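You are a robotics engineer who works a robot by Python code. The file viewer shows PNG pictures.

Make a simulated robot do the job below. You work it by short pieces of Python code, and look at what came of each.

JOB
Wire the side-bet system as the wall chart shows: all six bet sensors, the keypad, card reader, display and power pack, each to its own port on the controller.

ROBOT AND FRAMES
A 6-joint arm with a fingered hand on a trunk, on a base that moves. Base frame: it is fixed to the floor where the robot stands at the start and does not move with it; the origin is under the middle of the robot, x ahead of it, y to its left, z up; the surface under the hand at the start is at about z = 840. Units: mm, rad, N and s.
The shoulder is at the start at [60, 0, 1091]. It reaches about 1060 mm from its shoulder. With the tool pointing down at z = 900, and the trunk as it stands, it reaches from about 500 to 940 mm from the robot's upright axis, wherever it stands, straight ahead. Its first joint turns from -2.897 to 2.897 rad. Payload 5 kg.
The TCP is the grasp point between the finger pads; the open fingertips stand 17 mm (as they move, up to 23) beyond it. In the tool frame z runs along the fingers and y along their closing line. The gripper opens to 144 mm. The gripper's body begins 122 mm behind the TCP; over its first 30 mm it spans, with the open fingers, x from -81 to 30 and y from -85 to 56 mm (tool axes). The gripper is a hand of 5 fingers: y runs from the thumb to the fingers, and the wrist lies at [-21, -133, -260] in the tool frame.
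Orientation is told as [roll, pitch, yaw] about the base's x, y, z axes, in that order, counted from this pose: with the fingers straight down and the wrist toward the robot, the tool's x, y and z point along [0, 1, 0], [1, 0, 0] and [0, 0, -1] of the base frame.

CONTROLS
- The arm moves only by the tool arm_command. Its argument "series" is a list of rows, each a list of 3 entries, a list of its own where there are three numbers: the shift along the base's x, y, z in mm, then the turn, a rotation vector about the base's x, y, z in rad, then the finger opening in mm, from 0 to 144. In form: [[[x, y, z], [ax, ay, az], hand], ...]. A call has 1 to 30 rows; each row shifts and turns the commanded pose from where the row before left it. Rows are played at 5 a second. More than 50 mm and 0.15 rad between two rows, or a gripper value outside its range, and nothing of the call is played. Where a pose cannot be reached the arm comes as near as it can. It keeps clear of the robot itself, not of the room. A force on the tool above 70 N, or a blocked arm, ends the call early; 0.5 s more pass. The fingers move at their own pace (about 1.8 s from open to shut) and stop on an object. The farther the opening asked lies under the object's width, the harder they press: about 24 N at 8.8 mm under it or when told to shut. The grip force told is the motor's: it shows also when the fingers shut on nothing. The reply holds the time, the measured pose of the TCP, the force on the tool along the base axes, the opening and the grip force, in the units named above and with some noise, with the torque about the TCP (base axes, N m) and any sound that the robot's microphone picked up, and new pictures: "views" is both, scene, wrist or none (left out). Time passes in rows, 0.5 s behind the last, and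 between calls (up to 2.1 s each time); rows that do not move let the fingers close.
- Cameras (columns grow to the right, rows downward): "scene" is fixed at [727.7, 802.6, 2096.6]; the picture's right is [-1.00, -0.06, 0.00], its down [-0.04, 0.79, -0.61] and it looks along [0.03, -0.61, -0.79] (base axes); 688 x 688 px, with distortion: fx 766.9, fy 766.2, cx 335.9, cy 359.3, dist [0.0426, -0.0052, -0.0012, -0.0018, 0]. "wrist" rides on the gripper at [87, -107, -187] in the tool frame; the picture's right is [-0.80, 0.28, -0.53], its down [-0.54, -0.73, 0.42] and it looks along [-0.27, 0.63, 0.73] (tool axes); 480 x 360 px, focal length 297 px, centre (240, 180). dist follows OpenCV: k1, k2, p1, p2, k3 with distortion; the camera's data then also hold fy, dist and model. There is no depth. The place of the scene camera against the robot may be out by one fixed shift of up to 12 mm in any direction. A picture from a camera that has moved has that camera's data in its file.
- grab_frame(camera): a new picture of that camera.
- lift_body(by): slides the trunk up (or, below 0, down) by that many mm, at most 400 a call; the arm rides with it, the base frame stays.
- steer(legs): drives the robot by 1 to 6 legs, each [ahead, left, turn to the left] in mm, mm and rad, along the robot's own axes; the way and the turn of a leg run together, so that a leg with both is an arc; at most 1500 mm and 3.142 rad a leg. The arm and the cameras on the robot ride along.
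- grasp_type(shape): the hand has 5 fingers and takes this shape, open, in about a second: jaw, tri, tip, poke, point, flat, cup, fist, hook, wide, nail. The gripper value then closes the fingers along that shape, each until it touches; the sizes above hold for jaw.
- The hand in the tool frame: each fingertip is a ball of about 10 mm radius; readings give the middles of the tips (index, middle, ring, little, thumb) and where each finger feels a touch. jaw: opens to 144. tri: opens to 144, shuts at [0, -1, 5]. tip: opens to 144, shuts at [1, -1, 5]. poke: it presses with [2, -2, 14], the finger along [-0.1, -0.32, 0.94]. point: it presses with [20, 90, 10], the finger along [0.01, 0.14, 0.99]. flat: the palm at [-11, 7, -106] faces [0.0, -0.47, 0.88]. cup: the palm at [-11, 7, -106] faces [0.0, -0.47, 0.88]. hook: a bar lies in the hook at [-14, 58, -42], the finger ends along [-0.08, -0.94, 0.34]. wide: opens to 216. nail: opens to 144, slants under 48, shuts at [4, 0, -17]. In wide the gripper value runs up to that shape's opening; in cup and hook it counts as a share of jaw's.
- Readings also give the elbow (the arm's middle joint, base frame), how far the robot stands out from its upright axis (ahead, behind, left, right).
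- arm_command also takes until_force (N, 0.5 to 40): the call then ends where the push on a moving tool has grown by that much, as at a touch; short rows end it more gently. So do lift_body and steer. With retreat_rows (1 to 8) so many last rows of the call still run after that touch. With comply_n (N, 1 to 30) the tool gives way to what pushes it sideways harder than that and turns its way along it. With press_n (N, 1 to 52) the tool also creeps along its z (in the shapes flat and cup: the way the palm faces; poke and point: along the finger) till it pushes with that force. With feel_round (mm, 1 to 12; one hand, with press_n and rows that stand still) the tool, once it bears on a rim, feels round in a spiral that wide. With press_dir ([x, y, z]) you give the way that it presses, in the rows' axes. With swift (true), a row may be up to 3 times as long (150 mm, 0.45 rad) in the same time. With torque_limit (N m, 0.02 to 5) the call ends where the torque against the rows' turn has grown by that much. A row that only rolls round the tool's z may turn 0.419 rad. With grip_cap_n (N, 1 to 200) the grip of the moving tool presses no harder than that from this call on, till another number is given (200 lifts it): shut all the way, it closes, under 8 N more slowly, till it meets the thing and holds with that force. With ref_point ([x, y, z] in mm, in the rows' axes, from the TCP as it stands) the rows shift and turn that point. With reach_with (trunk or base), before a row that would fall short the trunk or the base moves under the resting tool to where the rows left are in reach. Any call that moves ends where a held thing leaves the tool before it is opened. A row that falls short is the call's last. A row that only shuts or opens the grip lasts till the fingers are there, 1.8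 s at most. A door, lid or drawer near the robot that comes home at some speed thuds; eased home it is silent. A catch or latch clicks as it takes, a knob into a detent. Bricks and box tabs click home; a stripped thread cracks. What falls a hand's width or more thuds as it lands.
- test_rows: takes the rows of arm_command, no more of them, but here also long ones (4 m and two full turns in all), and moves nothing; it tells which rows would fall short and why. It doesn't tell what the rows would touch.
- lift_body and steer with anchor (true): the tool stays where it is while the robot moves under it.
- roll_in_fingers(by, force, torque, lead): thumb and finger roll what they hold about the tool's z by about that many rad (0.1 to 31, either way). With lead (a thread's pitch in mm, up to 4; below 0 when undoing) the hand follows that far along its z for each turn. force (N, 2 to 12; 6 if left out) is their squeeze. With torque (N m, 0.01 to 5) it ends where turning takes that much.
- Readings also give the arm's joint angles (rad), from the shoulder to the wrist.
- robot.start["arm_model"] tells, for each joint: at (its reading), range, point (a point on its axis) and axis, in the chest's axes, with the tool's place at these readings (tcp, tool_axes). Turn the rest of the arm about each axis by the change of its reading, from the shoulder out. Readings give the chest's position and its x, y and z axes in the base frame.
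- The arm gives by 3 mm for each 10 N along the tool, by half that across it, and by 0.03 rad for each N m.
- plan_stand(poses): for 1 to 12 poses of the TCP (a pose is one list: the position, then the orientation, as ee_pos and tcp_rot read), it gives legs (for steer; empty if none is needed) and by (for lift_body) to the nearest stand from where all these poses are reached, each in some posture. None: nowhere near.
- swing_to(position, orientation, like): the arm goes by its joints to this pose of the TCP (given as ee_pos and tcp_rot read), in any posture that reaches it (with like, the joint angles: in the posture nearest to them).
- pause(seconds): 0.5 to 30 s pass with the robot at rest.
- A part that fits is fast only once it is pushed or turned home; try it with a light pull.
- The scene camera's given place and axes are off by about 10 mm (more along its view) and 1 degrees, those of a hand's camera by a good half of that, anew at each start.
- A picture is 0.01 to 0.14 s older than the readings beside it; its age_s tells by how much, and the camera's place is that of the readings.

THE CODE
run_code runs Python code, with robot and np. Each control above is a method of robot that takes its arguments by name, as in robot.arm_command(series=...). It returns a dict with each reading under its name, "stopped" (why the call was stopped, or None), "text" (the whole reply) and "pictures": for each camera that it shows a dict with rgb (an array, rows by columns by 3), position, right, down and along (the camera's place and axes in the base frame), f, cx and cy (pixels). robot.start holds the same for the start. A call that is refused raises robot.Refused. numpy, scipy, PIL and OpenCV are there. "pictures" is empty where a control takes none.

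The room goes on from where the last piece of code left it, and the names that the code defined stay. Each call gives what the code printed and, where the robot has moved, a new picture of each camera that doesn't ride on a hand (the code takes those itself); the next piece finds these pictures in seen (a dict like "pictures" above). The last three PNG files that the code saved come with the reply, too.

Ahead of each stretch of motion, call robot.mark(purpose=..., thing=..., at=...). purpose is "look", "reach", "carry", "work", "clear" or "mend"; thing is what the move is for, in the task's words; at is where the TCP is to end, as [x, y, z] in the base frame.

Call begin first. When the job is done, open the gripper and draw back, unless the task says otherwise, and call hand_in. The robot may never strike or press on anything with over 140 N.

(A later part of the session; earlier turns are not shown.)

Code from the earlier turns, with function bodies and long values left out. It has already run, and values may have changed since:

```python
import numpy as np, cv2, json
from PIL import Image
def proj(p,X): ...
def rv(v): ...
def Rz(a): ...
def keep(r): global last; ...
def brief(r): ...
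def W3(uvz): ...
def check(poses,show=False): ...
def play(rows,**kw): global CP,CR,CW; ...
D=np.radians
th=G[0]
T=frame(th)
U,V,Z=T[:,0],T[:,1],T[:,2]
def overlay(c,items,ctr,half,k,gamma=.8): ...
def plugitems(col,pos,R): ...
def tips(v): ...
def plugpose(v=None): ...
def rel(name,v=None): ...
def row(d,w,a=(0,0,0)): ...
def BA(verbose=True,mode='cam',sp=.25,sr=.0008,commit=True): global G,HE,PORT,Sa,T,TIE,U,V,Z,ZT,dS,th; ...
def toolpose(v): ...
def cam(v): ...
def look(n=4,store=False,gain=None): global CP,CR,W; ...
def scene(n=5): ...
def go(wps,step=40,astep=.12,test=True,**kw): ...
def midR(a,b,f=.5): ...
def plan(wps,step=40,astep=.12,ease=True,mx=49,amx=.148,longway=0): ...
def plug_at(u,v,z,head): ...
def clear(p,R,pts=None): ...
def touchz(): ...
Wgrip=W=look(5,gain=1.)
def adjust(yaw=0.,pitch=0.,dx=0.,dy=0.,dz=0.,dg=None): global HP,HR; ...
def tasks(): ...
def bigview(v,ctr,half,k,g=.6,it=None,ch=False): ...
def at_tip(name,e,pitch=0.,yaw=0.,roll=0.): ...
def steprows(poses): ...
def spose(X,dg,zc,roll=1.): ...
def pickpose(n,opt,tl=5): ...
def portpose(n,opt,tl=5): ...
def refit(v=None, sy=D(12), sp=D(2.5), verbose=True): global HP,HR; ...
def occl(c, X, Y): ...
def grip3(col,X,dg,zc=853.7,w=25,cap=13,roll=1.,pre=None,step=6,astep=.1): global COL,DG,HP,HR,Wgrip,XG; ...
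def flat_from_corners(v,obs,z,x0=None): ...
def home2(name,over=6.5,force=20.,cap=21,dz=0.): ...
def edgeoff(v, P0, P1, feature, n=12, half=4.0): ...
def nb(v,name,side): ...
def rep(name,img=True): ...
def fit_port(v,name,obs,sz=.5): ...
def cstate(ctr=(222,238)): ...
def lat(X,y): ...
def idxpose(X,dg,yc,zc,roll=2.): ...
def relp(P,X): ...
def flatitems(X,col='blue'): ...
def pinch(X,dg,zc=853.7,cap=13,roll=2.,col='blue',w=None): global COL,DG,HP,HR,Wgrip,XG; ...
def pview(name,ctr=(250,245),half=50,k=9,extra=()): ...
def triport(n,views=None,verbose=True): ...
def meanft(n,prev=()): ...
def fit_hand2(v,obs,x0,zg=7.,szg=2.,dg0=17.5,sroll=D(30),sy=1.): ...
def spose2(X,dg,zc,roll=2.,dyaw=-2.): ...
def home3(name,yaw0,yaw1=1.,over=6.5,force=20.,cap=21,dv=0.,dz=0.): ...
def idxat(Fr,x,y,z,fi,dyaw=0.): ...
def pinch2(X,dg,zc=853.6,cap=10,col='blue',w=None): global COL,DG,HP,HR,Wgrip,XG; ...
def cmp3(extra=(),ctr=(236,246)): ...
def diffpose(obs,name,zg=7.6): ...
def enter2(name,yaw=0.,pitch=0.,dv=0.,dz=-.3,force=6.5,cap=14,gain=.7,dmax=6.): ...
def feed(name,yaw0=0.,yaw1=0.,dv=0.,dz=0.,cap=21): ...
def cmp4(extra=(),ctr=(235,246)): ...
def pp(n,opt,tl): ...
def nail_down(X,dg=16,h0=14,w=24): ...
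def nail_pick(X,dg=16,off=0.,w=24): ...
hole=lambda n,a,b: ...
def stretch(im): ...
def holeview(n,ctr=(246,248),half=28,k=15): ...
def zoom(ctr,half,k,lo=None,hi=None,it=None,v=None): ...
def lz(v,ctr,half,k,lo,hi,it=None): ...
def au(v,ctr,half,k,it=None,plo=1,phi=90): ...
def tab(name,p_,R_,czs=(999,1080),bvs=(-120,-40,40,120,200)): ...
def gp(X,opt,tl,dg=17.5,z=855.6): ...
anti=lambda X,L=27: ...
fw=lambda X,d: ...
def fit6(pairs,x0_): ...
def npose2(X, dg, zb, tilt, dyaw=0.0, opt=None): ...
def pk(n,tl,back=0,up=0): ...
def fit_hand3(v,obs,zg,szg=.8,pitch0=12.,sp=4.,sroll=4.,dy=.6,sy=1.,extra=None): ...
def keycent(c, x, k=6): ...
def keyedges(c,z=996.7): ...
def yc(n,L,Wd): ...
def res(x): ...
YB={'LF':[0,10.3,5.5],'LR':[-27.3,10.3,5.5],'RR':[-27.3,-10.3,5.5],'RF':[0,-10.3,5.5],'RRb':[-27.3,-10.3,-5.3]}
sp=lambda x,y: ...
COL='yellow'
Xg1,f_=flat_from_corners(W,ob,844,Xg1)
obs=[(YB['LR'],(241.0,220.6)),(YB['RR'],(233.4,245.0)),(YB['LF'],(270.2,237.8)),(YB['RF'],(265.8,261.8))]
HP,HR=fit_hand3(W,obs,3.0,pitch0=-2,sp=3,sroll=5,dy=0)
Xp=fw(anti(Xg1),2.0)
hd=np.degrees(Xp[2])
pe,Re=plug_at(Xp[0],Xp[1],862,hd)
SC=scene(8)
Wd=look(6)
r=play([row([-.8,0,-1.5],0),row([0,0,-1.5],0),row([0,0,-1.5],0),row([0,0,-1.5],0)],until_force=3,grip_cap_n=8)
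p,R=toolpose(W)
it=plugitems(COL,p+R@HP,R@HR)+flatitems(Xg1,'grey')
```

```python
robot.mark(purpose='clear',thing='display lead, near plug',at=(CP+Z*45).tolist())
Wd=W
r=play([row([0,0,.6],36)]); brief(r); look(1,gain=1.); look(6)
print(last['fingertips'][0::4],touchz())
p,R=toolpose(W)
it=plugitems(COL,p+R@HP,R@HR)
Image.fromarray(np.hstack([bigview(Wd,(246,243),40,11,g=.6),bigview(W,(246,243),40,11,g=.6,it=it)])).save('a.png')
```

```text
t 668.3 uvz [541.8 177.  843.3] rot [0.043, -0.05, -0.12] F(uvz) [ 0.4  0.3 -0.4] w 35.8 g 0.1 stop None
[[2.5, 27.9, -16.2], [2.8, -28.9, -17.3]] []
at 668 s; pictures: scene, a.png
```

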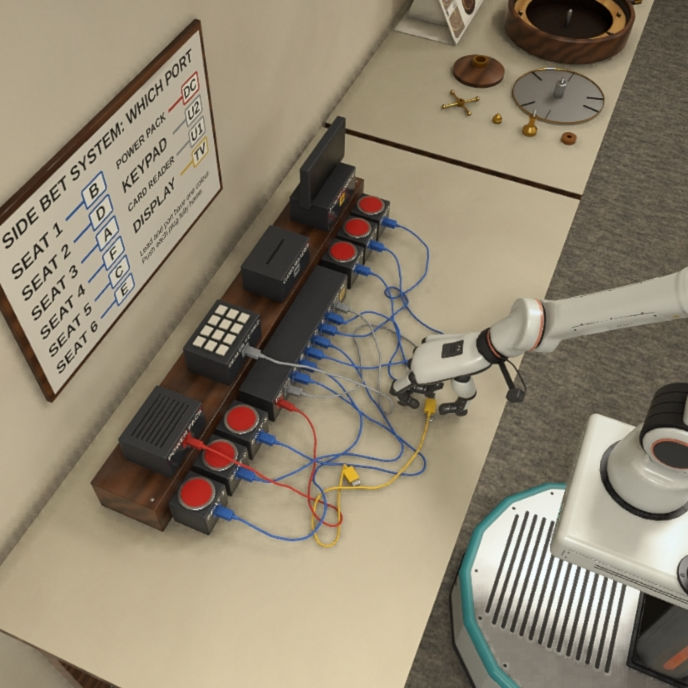

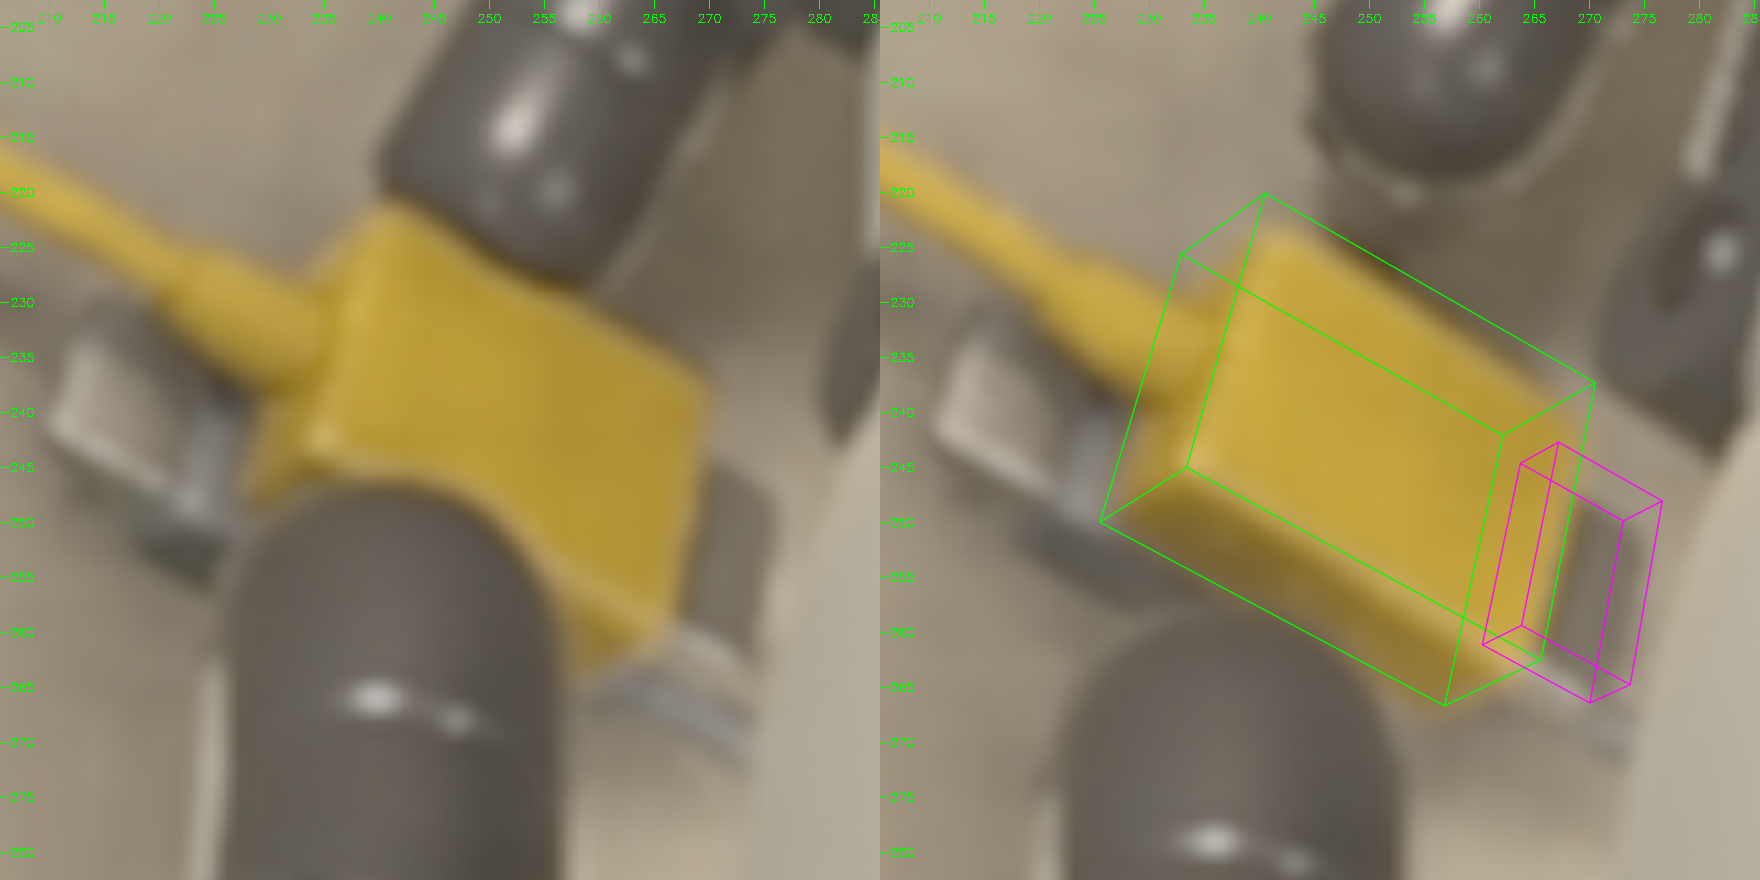

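```python
Wo=W; SC=scene(10)
ow=[(YB['LR'],(241,222.7)),(YB['RR'],(232.7,246)),(YB['LF'],(269.3,241.5)),(YB['RF'],(263.5,265.5))]
Xt,f_=flat_from_corners(Wo,ow,855,Xp); print(Xt[:2].round(1),np.degrees(Xt[2]).round(1),f_.round(1))
cs_=proj(SC,W3([540,175,856])); sx0,sy0=int(cs_[0]-16),int(cs_[1]-16); ims=overlay(SC,[],cs_,16,26,.8); SCp=SC
TL=D(6); ph,Rh=spose2(Xt,19.5,893)
robot.mark(purpose='reach',thing='display lead, near plug',at=spose2(Xt,19.5,857.5)[0].tolist())
r=go([(CP+Z*20,CR,36),(ph,Rh,36)],20)
keep(robot.grasp_type(shape='tip')); CW=144.; look(1,gain=1.); look(8,store=True)
c_=proj(cam(W),W3([540,175,856]))
Image.fromarray(np.hstack([bigview(W,c_,26,16,g=.7),ims])).save('a.png'); print(sx0,sy0)
```

```text
[541.3 159.9] -78.4 [-0.2 -0.1 -0.5  0.1  0.7 -0.   0.1 -0. ]
t 670.0 uvz [539.  179.3 897.4] rot [-0.106, -0.036, -0.181] F(uvz) [0.  0.8 0.6] w 35.8 g 0.0 stop None
413 390
at 671 s; pictures: scene, a.png
```

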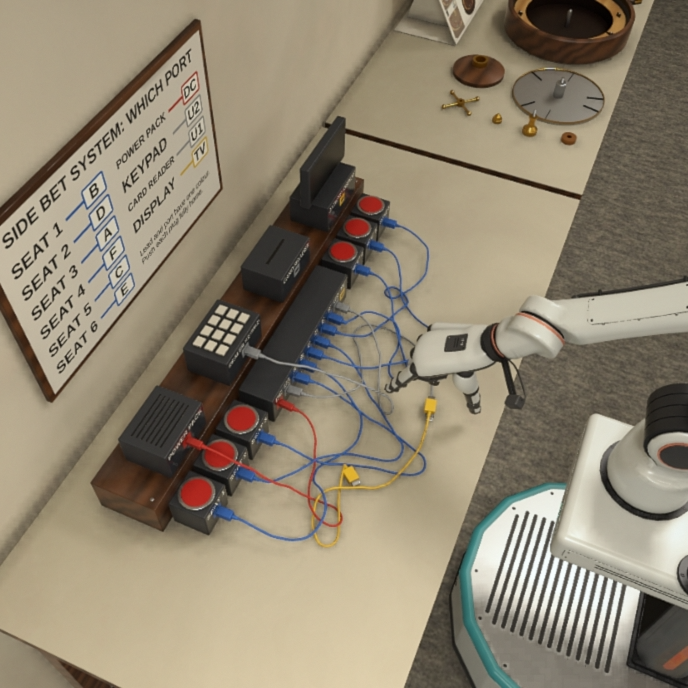

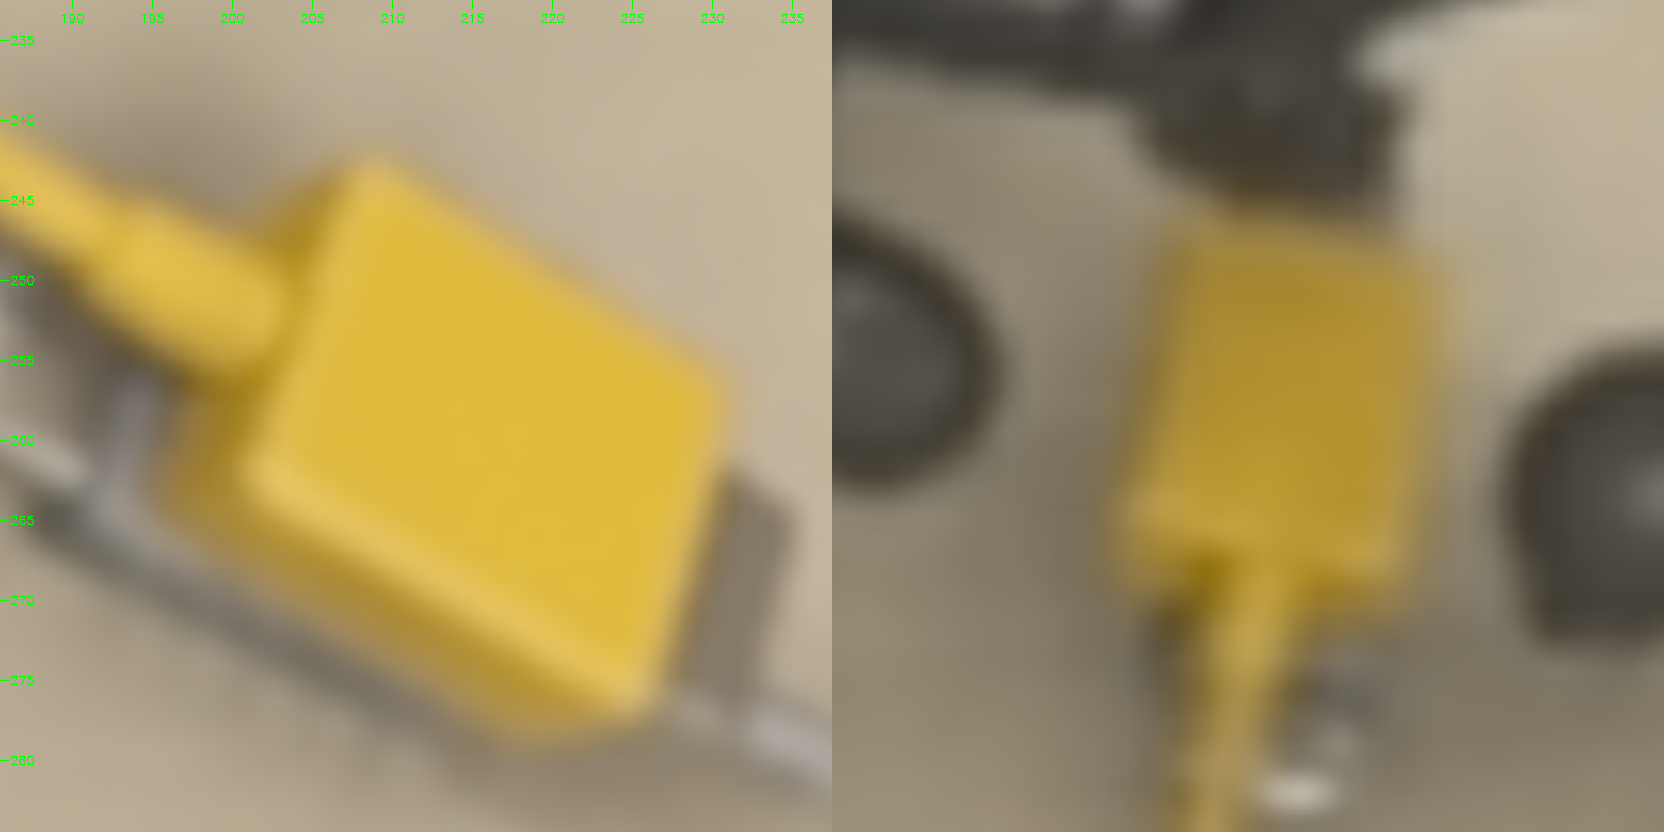

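```python
SC=scene(10); Wt=W
ow2=[(YB['LR'],(208.6,241.5)),(YB['RR'],(200.3,263.1)),(YB['LF'],(231.5,256.3)),(YB['RF'],(226,278))]
sp=lambda x,y:np.array([sx0+(x-832)/26-.5,sy0+y/26-.5])
os_=[(YB['LF'],sp(1160,205)),(YB['RF'],sp(1455,255)),(YB['LR'],sp(1115,530)),(YB['RR'],sp(1410,585))]
t6=fit6([(cam(Wo),ow,1.),(cam(Wt),ow2,1.),(SCp,os_,.7)],[541,160,855,D(-78),0,0])
t6b=fit6([(cam(Wo),ow,1.),(cam(Wt),ow2,1.)],t6)
Rt6=Rz(th+t6[3])@rv([0,t6[4],0])@rv([t6[5],0,0]); it=plugitems('yellow',W3(t6[:3]),Rt6)
Image.fromarray(np.hstack([bigview(W,c_,26,16,g=.7,it=it),overlay(SC,it,cs_,16,26,.8)])).save('a.png')
Image.fromarray(overlay(SC,[],cs_,16,26,.8)).save('c.png')
```

```text
[543.8 158.9 852.3] [-78.5   0.3  -0.1] +- [0.5 0.3 0.6] [0.5 0.9 1.1] [ 0.4 -0.2  0.4 -0.4  0.7 -0.3  0.3 -0.8 -0.8  0.7 -0.1  0.7 -0.3  0.6 -0.9  0.3  0.   0.4 -0.5  0.4 -0.2 -0.2 -0.6 -0.3  0.  -0. ]
[545.  158.2 850.6] [-78.6  -0.    0.3] +- [0.7 0.4 0.9] [0.5 1.  1.1] [ 0.6  0.2  0.5 -0.3  0.7 -0.2  0.1 -0.8 -0.7  0.6 -0.1  0.4 -0.4  0.4 -1.1 -0.1 -0.   0. ]
at 671 s; pictures: a.png, c.png
```

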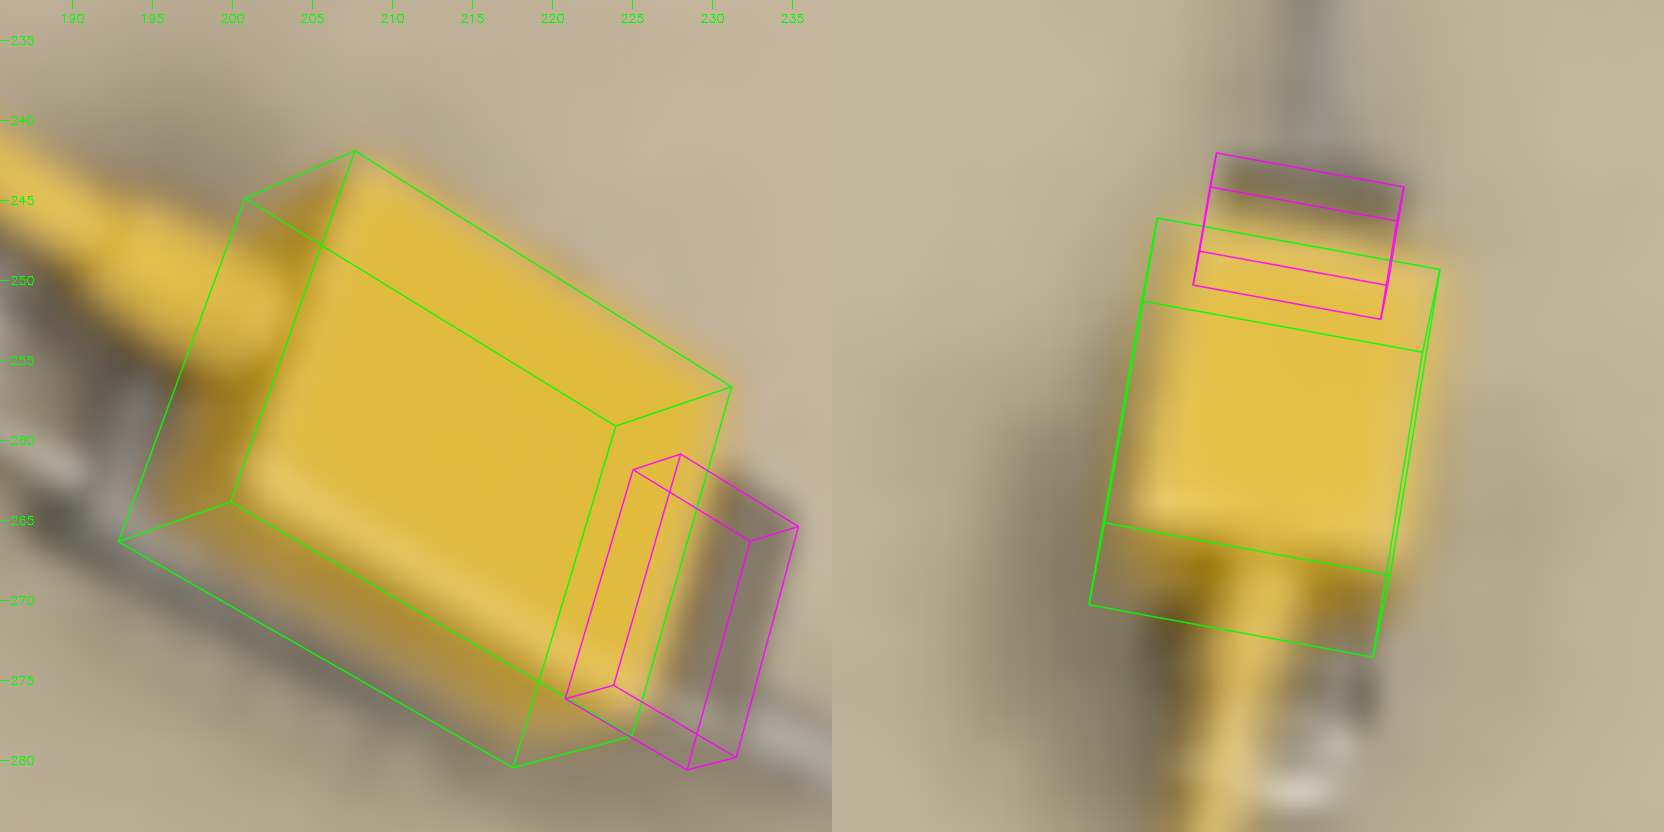

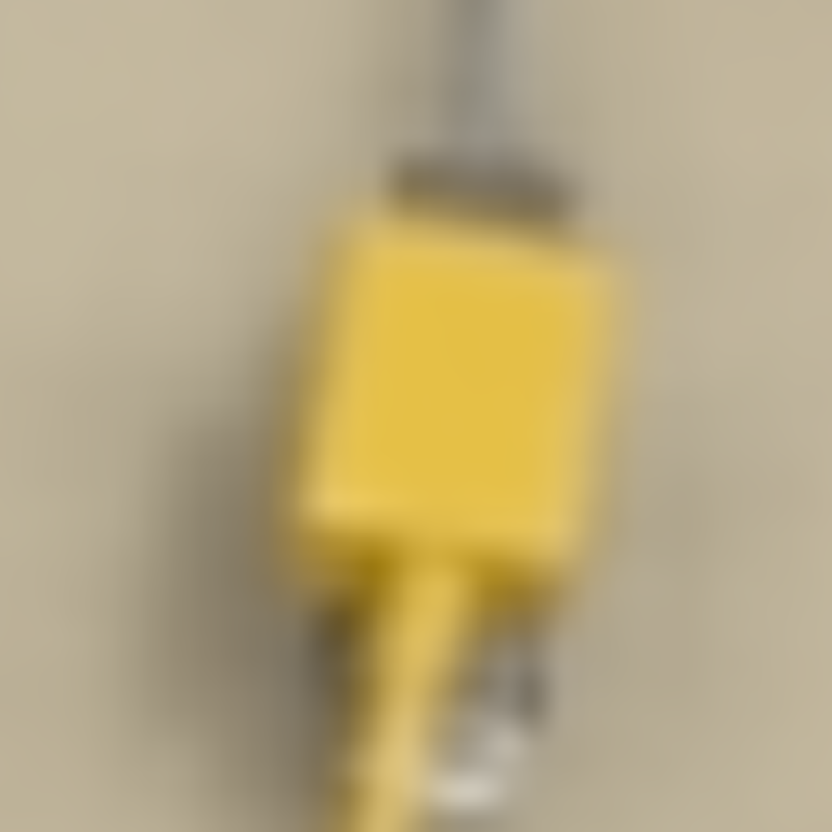

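```python
Xt,f_=flat_from_corners(Wt,ow2,854.9,Xt); print(Xt[:2].round(1),np.degrees(Xt[2]).round(1),f_.round(1))
p1,R1=spose2(lat(Xt,1.0),20.5,884); p2,R2=spose2(lat(Xt,1.0),20.5,860.5)
ps=[(CP+(p1-CP)*s,midR(CR,R1,s)) for s in (.1,.25,.45,.65,.85,1)]+[(p1+(p2-p1)*s,R1) for s in(.25,.6,.85,1)]
rows=steprows(ps)
for rw in rows: rw[2]=33.
r=play(rows); brief(r); look(1,gain=1.); look(6)
print(relp(tips(W),Xt).tolist(),last['fingertips'][0::4],last.get('touch'))
it=plugitems('yellow',W3([Xt[0],Xt[1],854.9]),Rz(th+Xt[2]))
Image.fromarray(np.hstack([bigview(W,(242,246),36,12,g=.6),bigview(W,(242,246),36,12,g=.6,it=it)])).save('a.png')
```

```text
[543.  159.8] -78.7 [-0.3 -0.   0.2  0.   0.4  0.  -0.3 -0.1]
t 675.5 uvz [540.4 181.6 865.7] rot [-0.105, -0.032, -0.187] F(uvz) [0.3 0.4 0.5] w 31.8 g 0.0 stop None
[[-19.6, 27.7, 860.6], [-21.6, -26.8, 861.1]] [[-0.3, 26.5, 6.0], [-0.2, -28.0, 3.7]] None
at 675 s; pictures: scene, a.png
```

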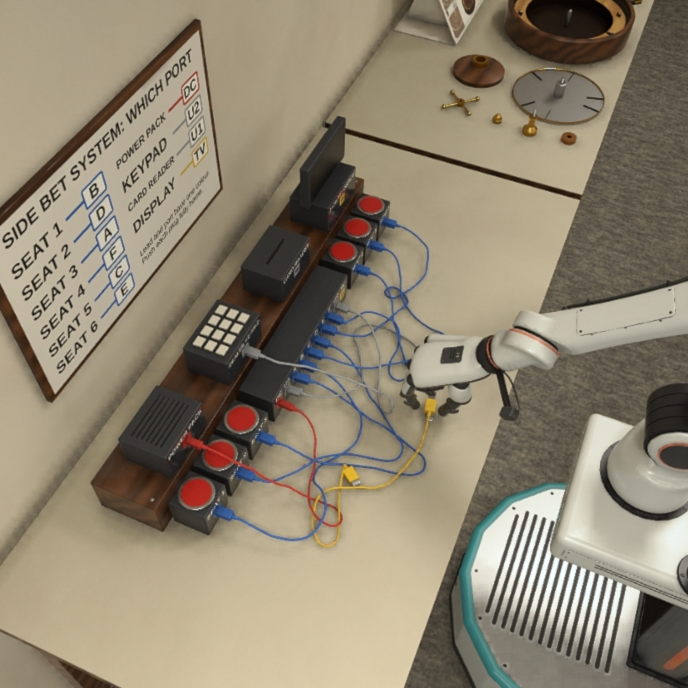

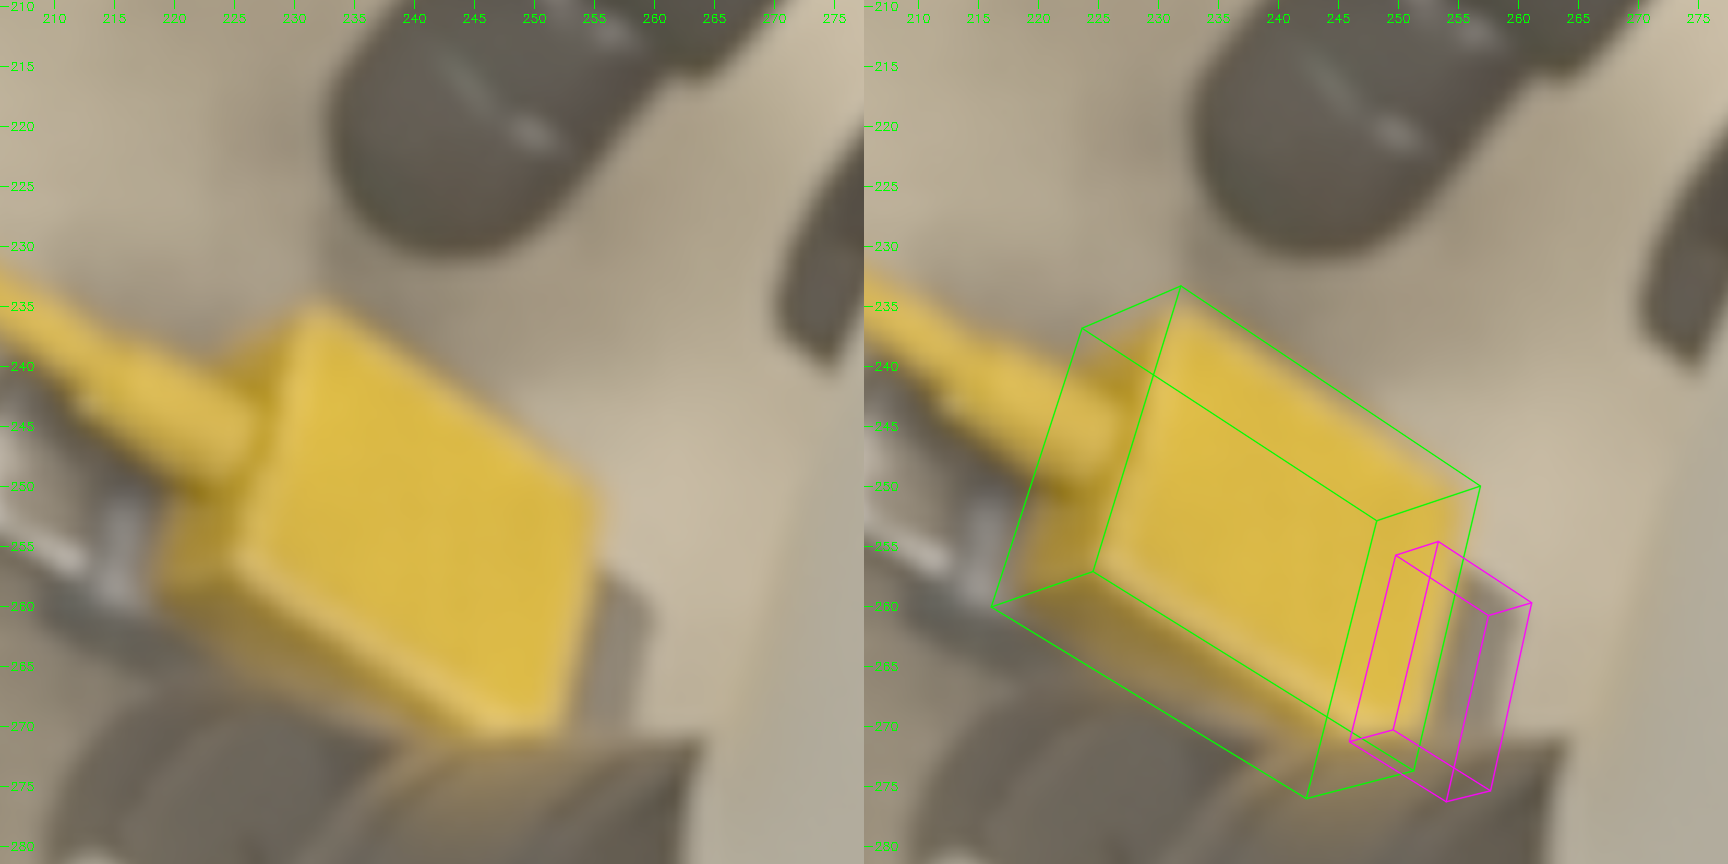

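```python
COL='yellow'; DG=20.5
l_=np.array([-np.sin(Xt[2]),np.cos(Xt[2]),0])
r=play([row(-l_*.5+[0,0,-3.3],27),row([0,0,0],0)],grip_cap_n=13); brief(r)
if r['grip_force']<6: r=play([row([0,0,0],0)],grip_cap_n=13); brief(r)
look(1,gain=1.); Wgrip=look(10,store=True); print(relp(tips(W),Xt).tolist(),touchz(),last['fingertips'][0::4],last.get('touch'))
Image.fromarray(np.hstack([bigview(W,(242,246),28,15,g=.6),bigview(W,(242,246),28,15,g=.6,it=it)])).save('a.png')
```

```text
t 677.1 uvz [541.2 181.7 863.1] rot [-0.108, -0.033, -0.19] F(uvz) [-0.1  0.7  0.9] w 15.0 g 12.9 stop None
[[-21.0, 18.9, 857.4], [-21.8, -18.2, 858.3]] [array([551. , 182.3, 859. ]), array([530. , 178.5, 858.2])] [[1.0, 17.0, 6.5], [0.4, -20.1, 4.5]] [[0.1, 10.4, 4.8], None, None, None, [-0.2, -10.9, 4.9]]
at 677 s; pictures: scene, a.png
```

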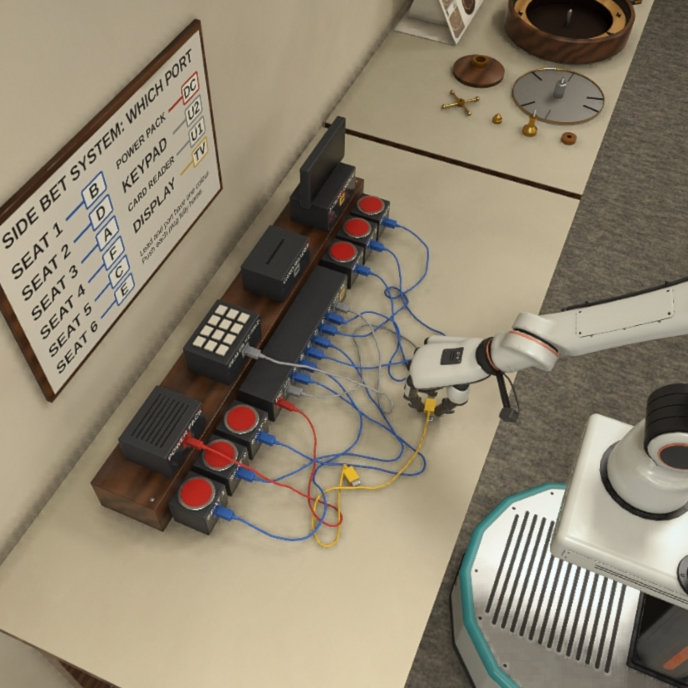

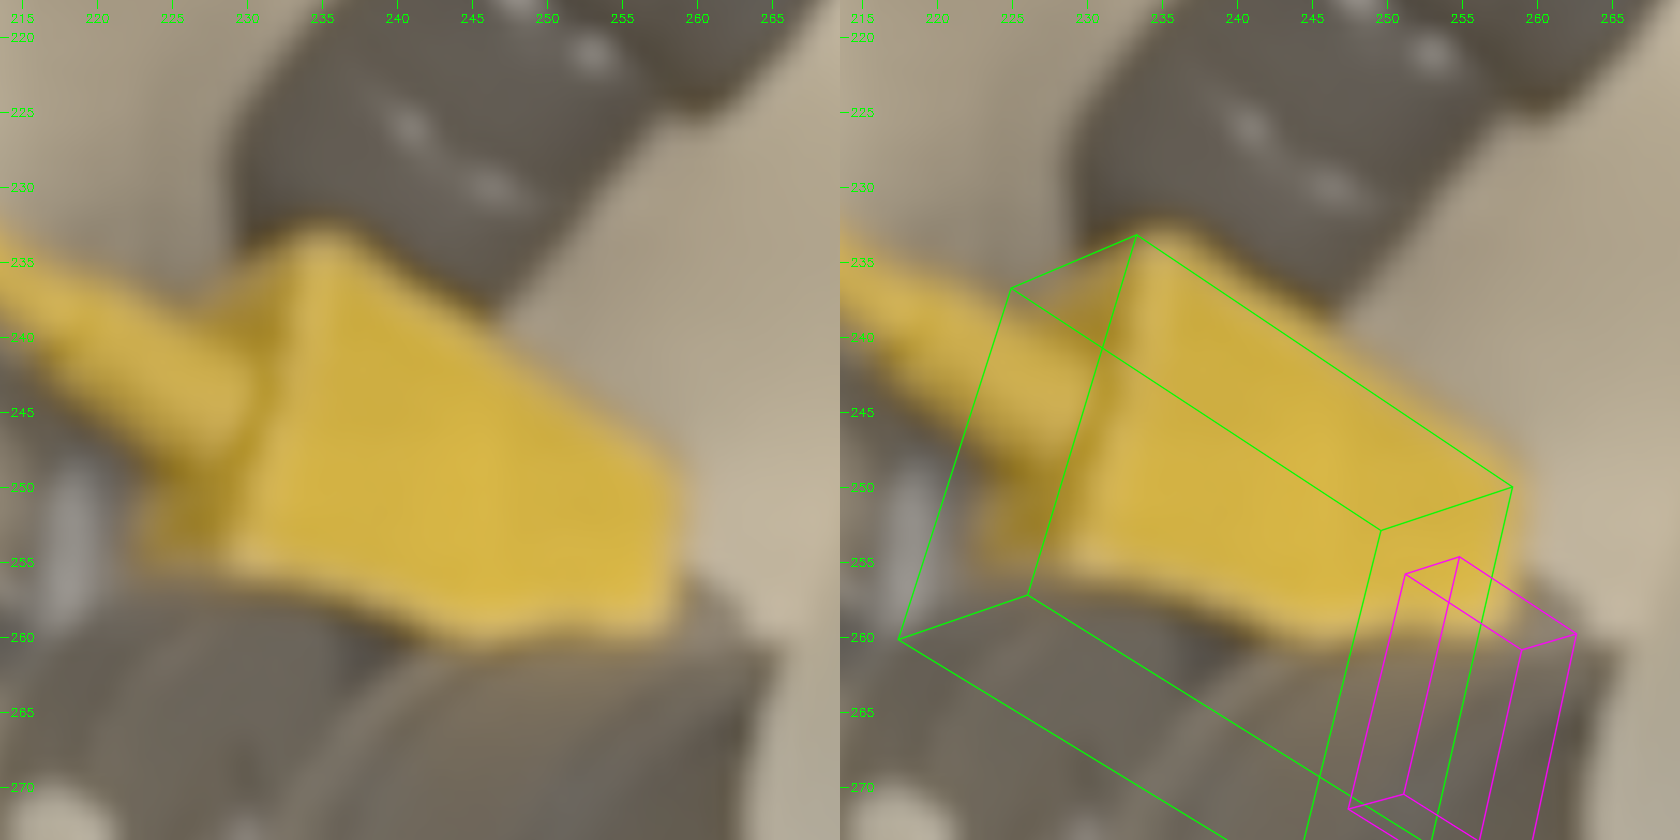

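```python
og=[(YB['LR'],(234.3,231.7)),(YB['RR'],(228.3,256.1)),(YB['LF'],(259.6,248.6))]
for z in (853,854,855,856):
    X_,f_=flat_from_corners(W,og,z,Xt); print(z,X_[:2].round(1),np.degrees(X_[2]).round(1),f_.round(1),relp(tips(W),X_).tolist(),relp(np.array([W3(t) for t in touchz()]),X_).tolist())
XG,f_=flat_from_corners(W,og,854.6,Xt)
p,R=toolpose(W); HP=R.T@(W3([XG[0],XG[1],854.3])-p); HR=R.T@Rz(th+XG[2]); print(HP.round(1),(HP+9*HR[:,0]).round(1))
HPg,HRg=HP.copy(),HR.copy()
P0,Q0=fit_hand3(W,og,3.5,pitch0=6,sp=1.5,sroll=2,dy=.6)
pe,Re=at_tip('TV',[-22,-3,2],yaw=7); pf,Rf=at_tip('TV',[9,0,0],yaw=3); print((pe@T).round(1),clear(pf,Rf))
wps=[(CP+Z*25-V*5,CR,0),(W3([590,50,915]),midR(CR,Re,.35),0),(W3([690,-30,905]),midR(CR,Re,.85),0),(pe,Re,0)]
rows,poses=plan(wps,30); print(check(poses,True))
```

```text
853 [546.7 158.3] -77.5 [ 0.4  0.7 -0.1 -0.4 -0.3 -0.3] [[-22.9, 16.0, 857.4], [-24.4, -21.1, 858.3]] [[-22.5, 9.4, 859.0], [-23.3, -11.9, 858.2]]
854 [546.  158.8] -77.5 [ 0.4  0.6 -0.2 -0.3 -0.2 -0.3] [[-22.2, 16.7, 857.4], [-23.7, -20.5, 858.3]] [[-21.8, 10.0, 859.0], [-22.7, -11.3, 858.2]]
855 [545.2 159.3] -77.5 [ 0.3  0.6 -0.2 -0.2 -0.1 -0.3] [[-21.6, 17.3, 857.4], [-23.1, -19.9, 858.3]] [[-21.2, 10.6, 859.0], [-22.0, -10.7, 858.2]]
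856 [544.5 159.8] -77.5 [ 0.3  0.5 -0.3 -0.2 -0.  -0.3] [[-20.9, 17.9, 857.4], [-22.4, -19.2, 858.3]] [[-20.5, 11.2, 859.0], [-21.4, -10.1, 858.2]]
[-21.2   1.   11.5] [-30.2   1.5  12.5]
HP [-21.2   0.9  11. ] yaw,pitch,roll [ 3.   6.2 -1.1] +- [0.9 1.1 1.5] [0.5 0.6 0.8] tip [-30.1   1.4  11.9] res [ 0.7  1.2 -0.7 -0.3 -0.2 -0.6  0.7 -0.5  0.1 -0.6]
[746.5 -11.3 884.7] (np.float64(6.5), 'low', 0)
[[-0.09 -0.34  2.54 -0.23  0.31 -0.05]
 [-0.04 -0.36  2.51 -0.08  0.35 -0.27]
 [ 0.08 -0.33  2.47  0.29  0.42 -0.81]
 [ 0.24 -0.26  2.39  0.55  0.57 -1.35]
 [ 0.37 -0.16  2.29  0.62  0.76 -1.71]
 [ 0.45 -0.06  2.19  0.6   0.92 -1.94]
 [ 0.5   0.03  2.09  0.55  1.05 -2.1 ]
 [ 0.53  0.13  1.97  0.49  1.18 -2.24]
 [ 0.55  0.24  1.84  0.41  1.31 -2.36]
 [ 0.55  0.34  1.7   0.33  1.43 -2.46]
 [ 0.54  0.44  1.56  0.26  1.55 -2.56]
 [ 0.53  0.53  1.43  0.18  1.67 -2.65]
 [ 0.5   0.62  1.31  0.11  1.77 -2.72]
 [ 0.46  0.74  1.14  0.05  1.87 -2.79]
 [ 0.43  0.81  1.04  0.01  1.92 -2.82]]
(np.float64(5.53458060419835e-05), np.float64(0.5440415064815054), array([ 0.434,  0.806,  0.   ,  1.041,  0.01 ,  1.924, -2.821]))
at 677 s; pictures: none, as the robot has not moved
```

```python
HP,HR=HPg.copy(),HRg.copy(); adjust(dz=.2)
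robot.mark(purpose='carry',thing='display lead plug to port TV',at=pf.tolist())
Rq=midR(CR,Re,.4)
r=go([(CP+Z*22-V*5,CR,0),(W3([565,110,915]),midR(CR,Re,.15),0),(W3([610,30,925]),Rq,0)],24,grip_cap_n=14)
look(1,gain=1.); look(6); SC=scene(8)
print(last['fingertips'][0::4],last.get('touch'))
Image.fromarray(overlay(SC,[],(345,480),70,7,.8)).save('c.png')
p,R=toolpose(W)
Image.fromarray(np.hstack([bigview(Wgrip,(242,246),28,14,g=.6),bigview(W,(242,246),28,14,g=.6,it=plugitems(COL,p+R@HP,R@HR))])).save('a.png')
```

```text
t 679.8 uvz [608.   28.8 922.1] rot [-0.103, -0.038, 0.401] F(uvz) [ 0.3 -0.8  0.3] w 16.3 g 13.7 stop None
[[1.0, 17.0, 6.5], [0.7, -19.0, 4.3]] [[1.5, 10.6, 6.1], None, None, None, [0.9, -10.9, 3.6]]
at 680 s; pictures: scene, c.png, a.png
```

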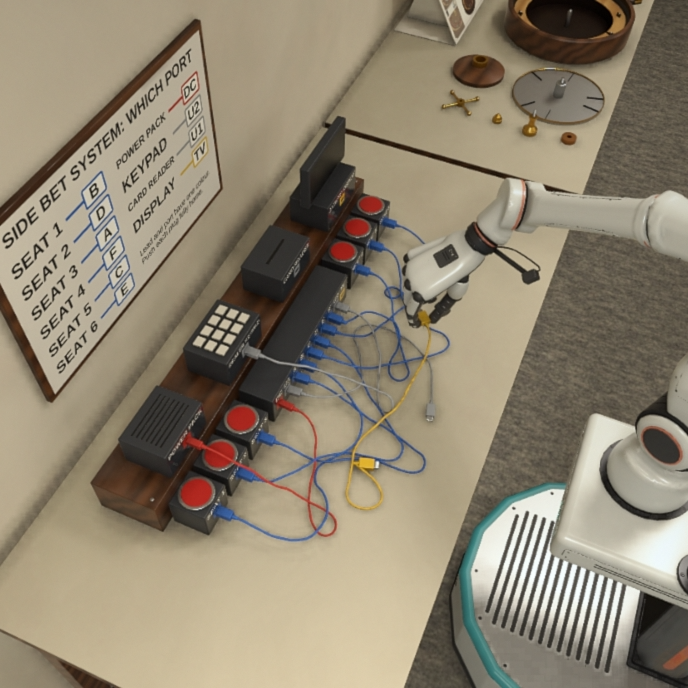

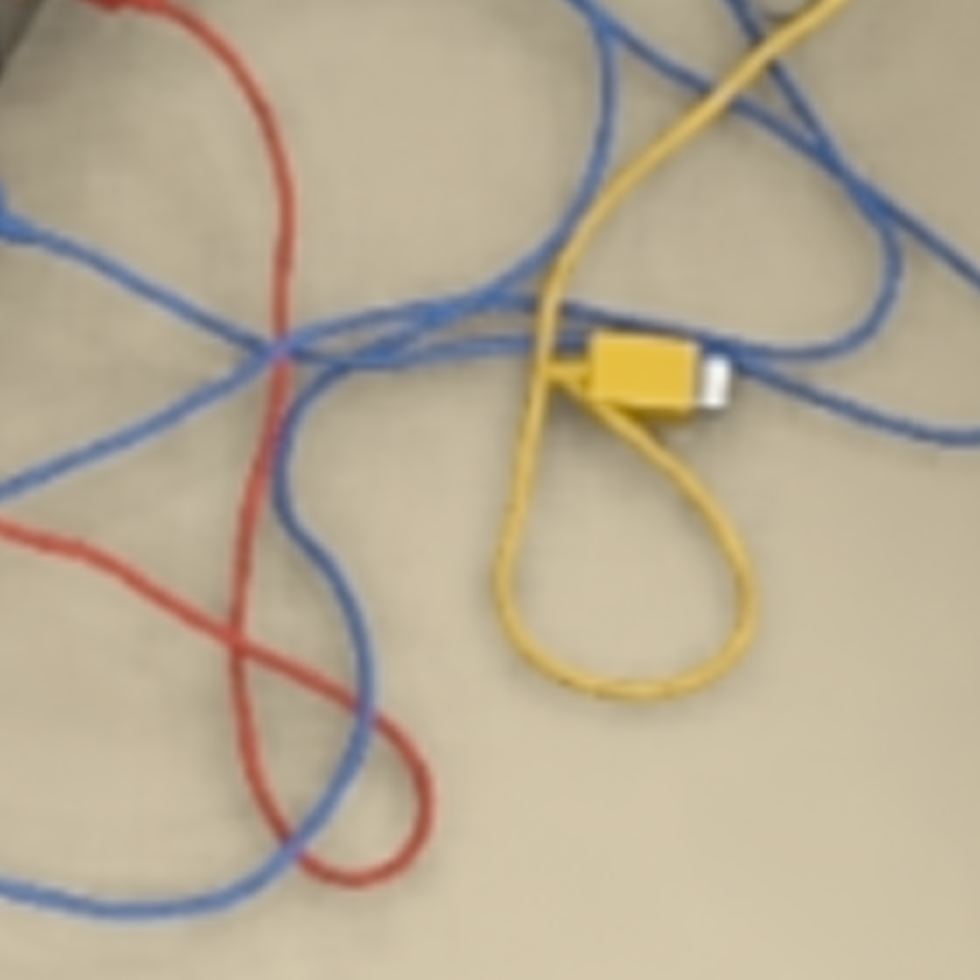

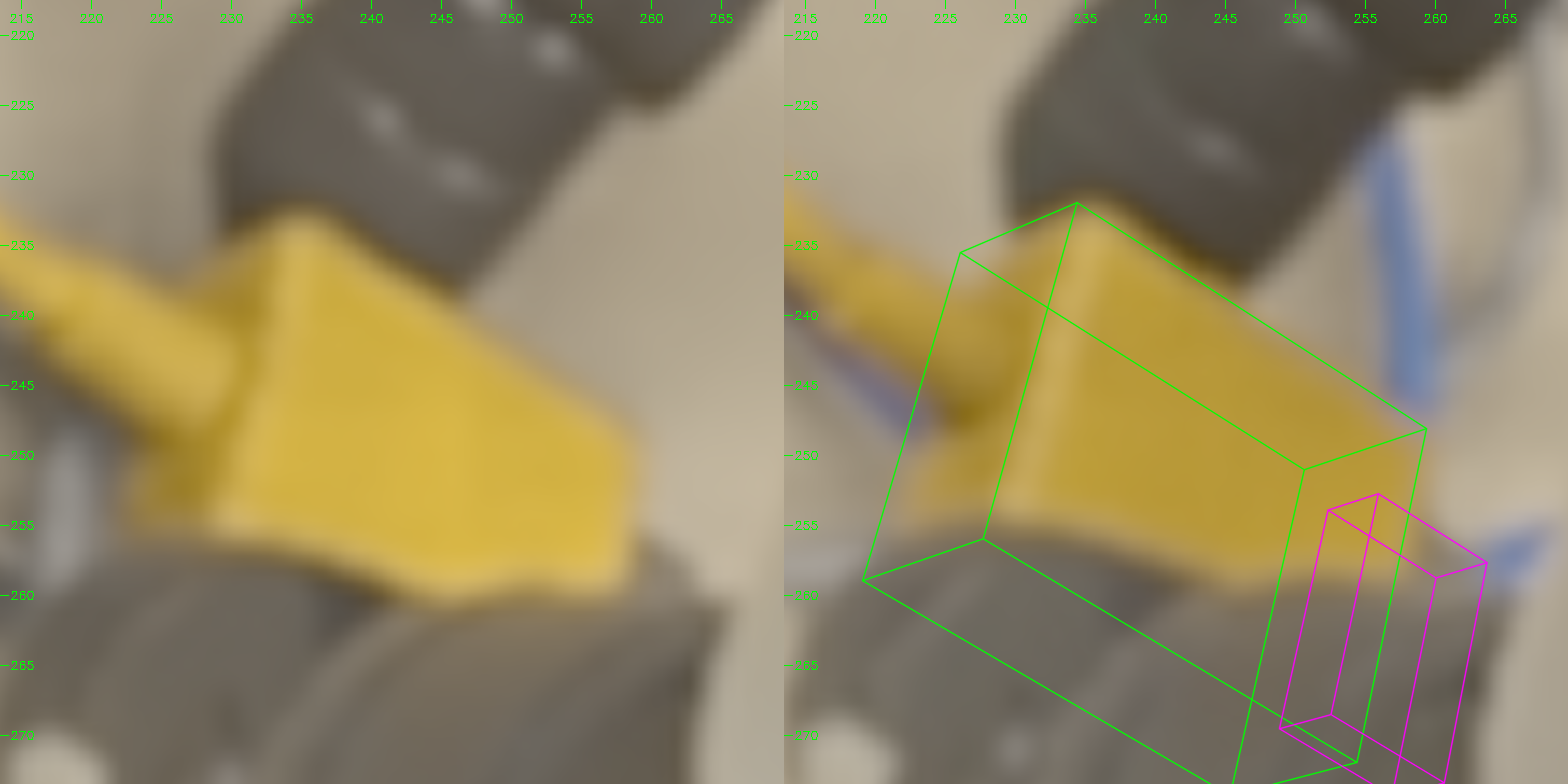

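```python
pe,Re=at_tip('TV',[-16,-3.5,.8],yaw=7)
r=go([(W3([690,-28,912]),midR(CR,Re,.8),0),(pe-U*16+Z*4-V*2,Re,0),(pe,Re,0)],24,grip_cap_n=14)
look(1,gain=1.); look(10,store=True); rel('TV',W)
print(last['fingertips'][0::4],last.get('touch'),(tips(W)@T).round(1))
p,R=toolpose(W); it=plugitems(COL,p+R@HP,R@HR)+[hole('TV',7.2,2.4),hole('TV',12.75,12)]+plugitems('grey',PORT['U2'],Rz(th))
Image.fromarray(W['rgb'].astype(np.uint8)).resize((960,720),Image.LANCZOS).save('b.png')
Image.fromarray(np.hstack([bigview(W,(248,246),32,13,g=.55),bigview(W,(248,246),32,13,g=.55,it=it)])).save('a.png')
```

```text
t 683.1 uvz [752.3  -9.8 883.2] rot [-0.11, -0.027, 1.29] F(uvz) [ 0.2 -1.2 -0.1] w 16.3 g 13.7 stop None
tip-port uvz [-15.58  -2.92   1.15] roll,pitch,yaw [-0.32 -0.13  7.22]
[[1.0, 17.0, 6.5], [0.7, -19.0, 4.3]] [[0.9, 9.7, 4.7], None, None, None, [1.6, -11.1, 3.7]] [[751.3   5.8 877.5]
 [754.1 -30.2 878.7]]
at 683 s; pictures: scene, b.png, a.png
```

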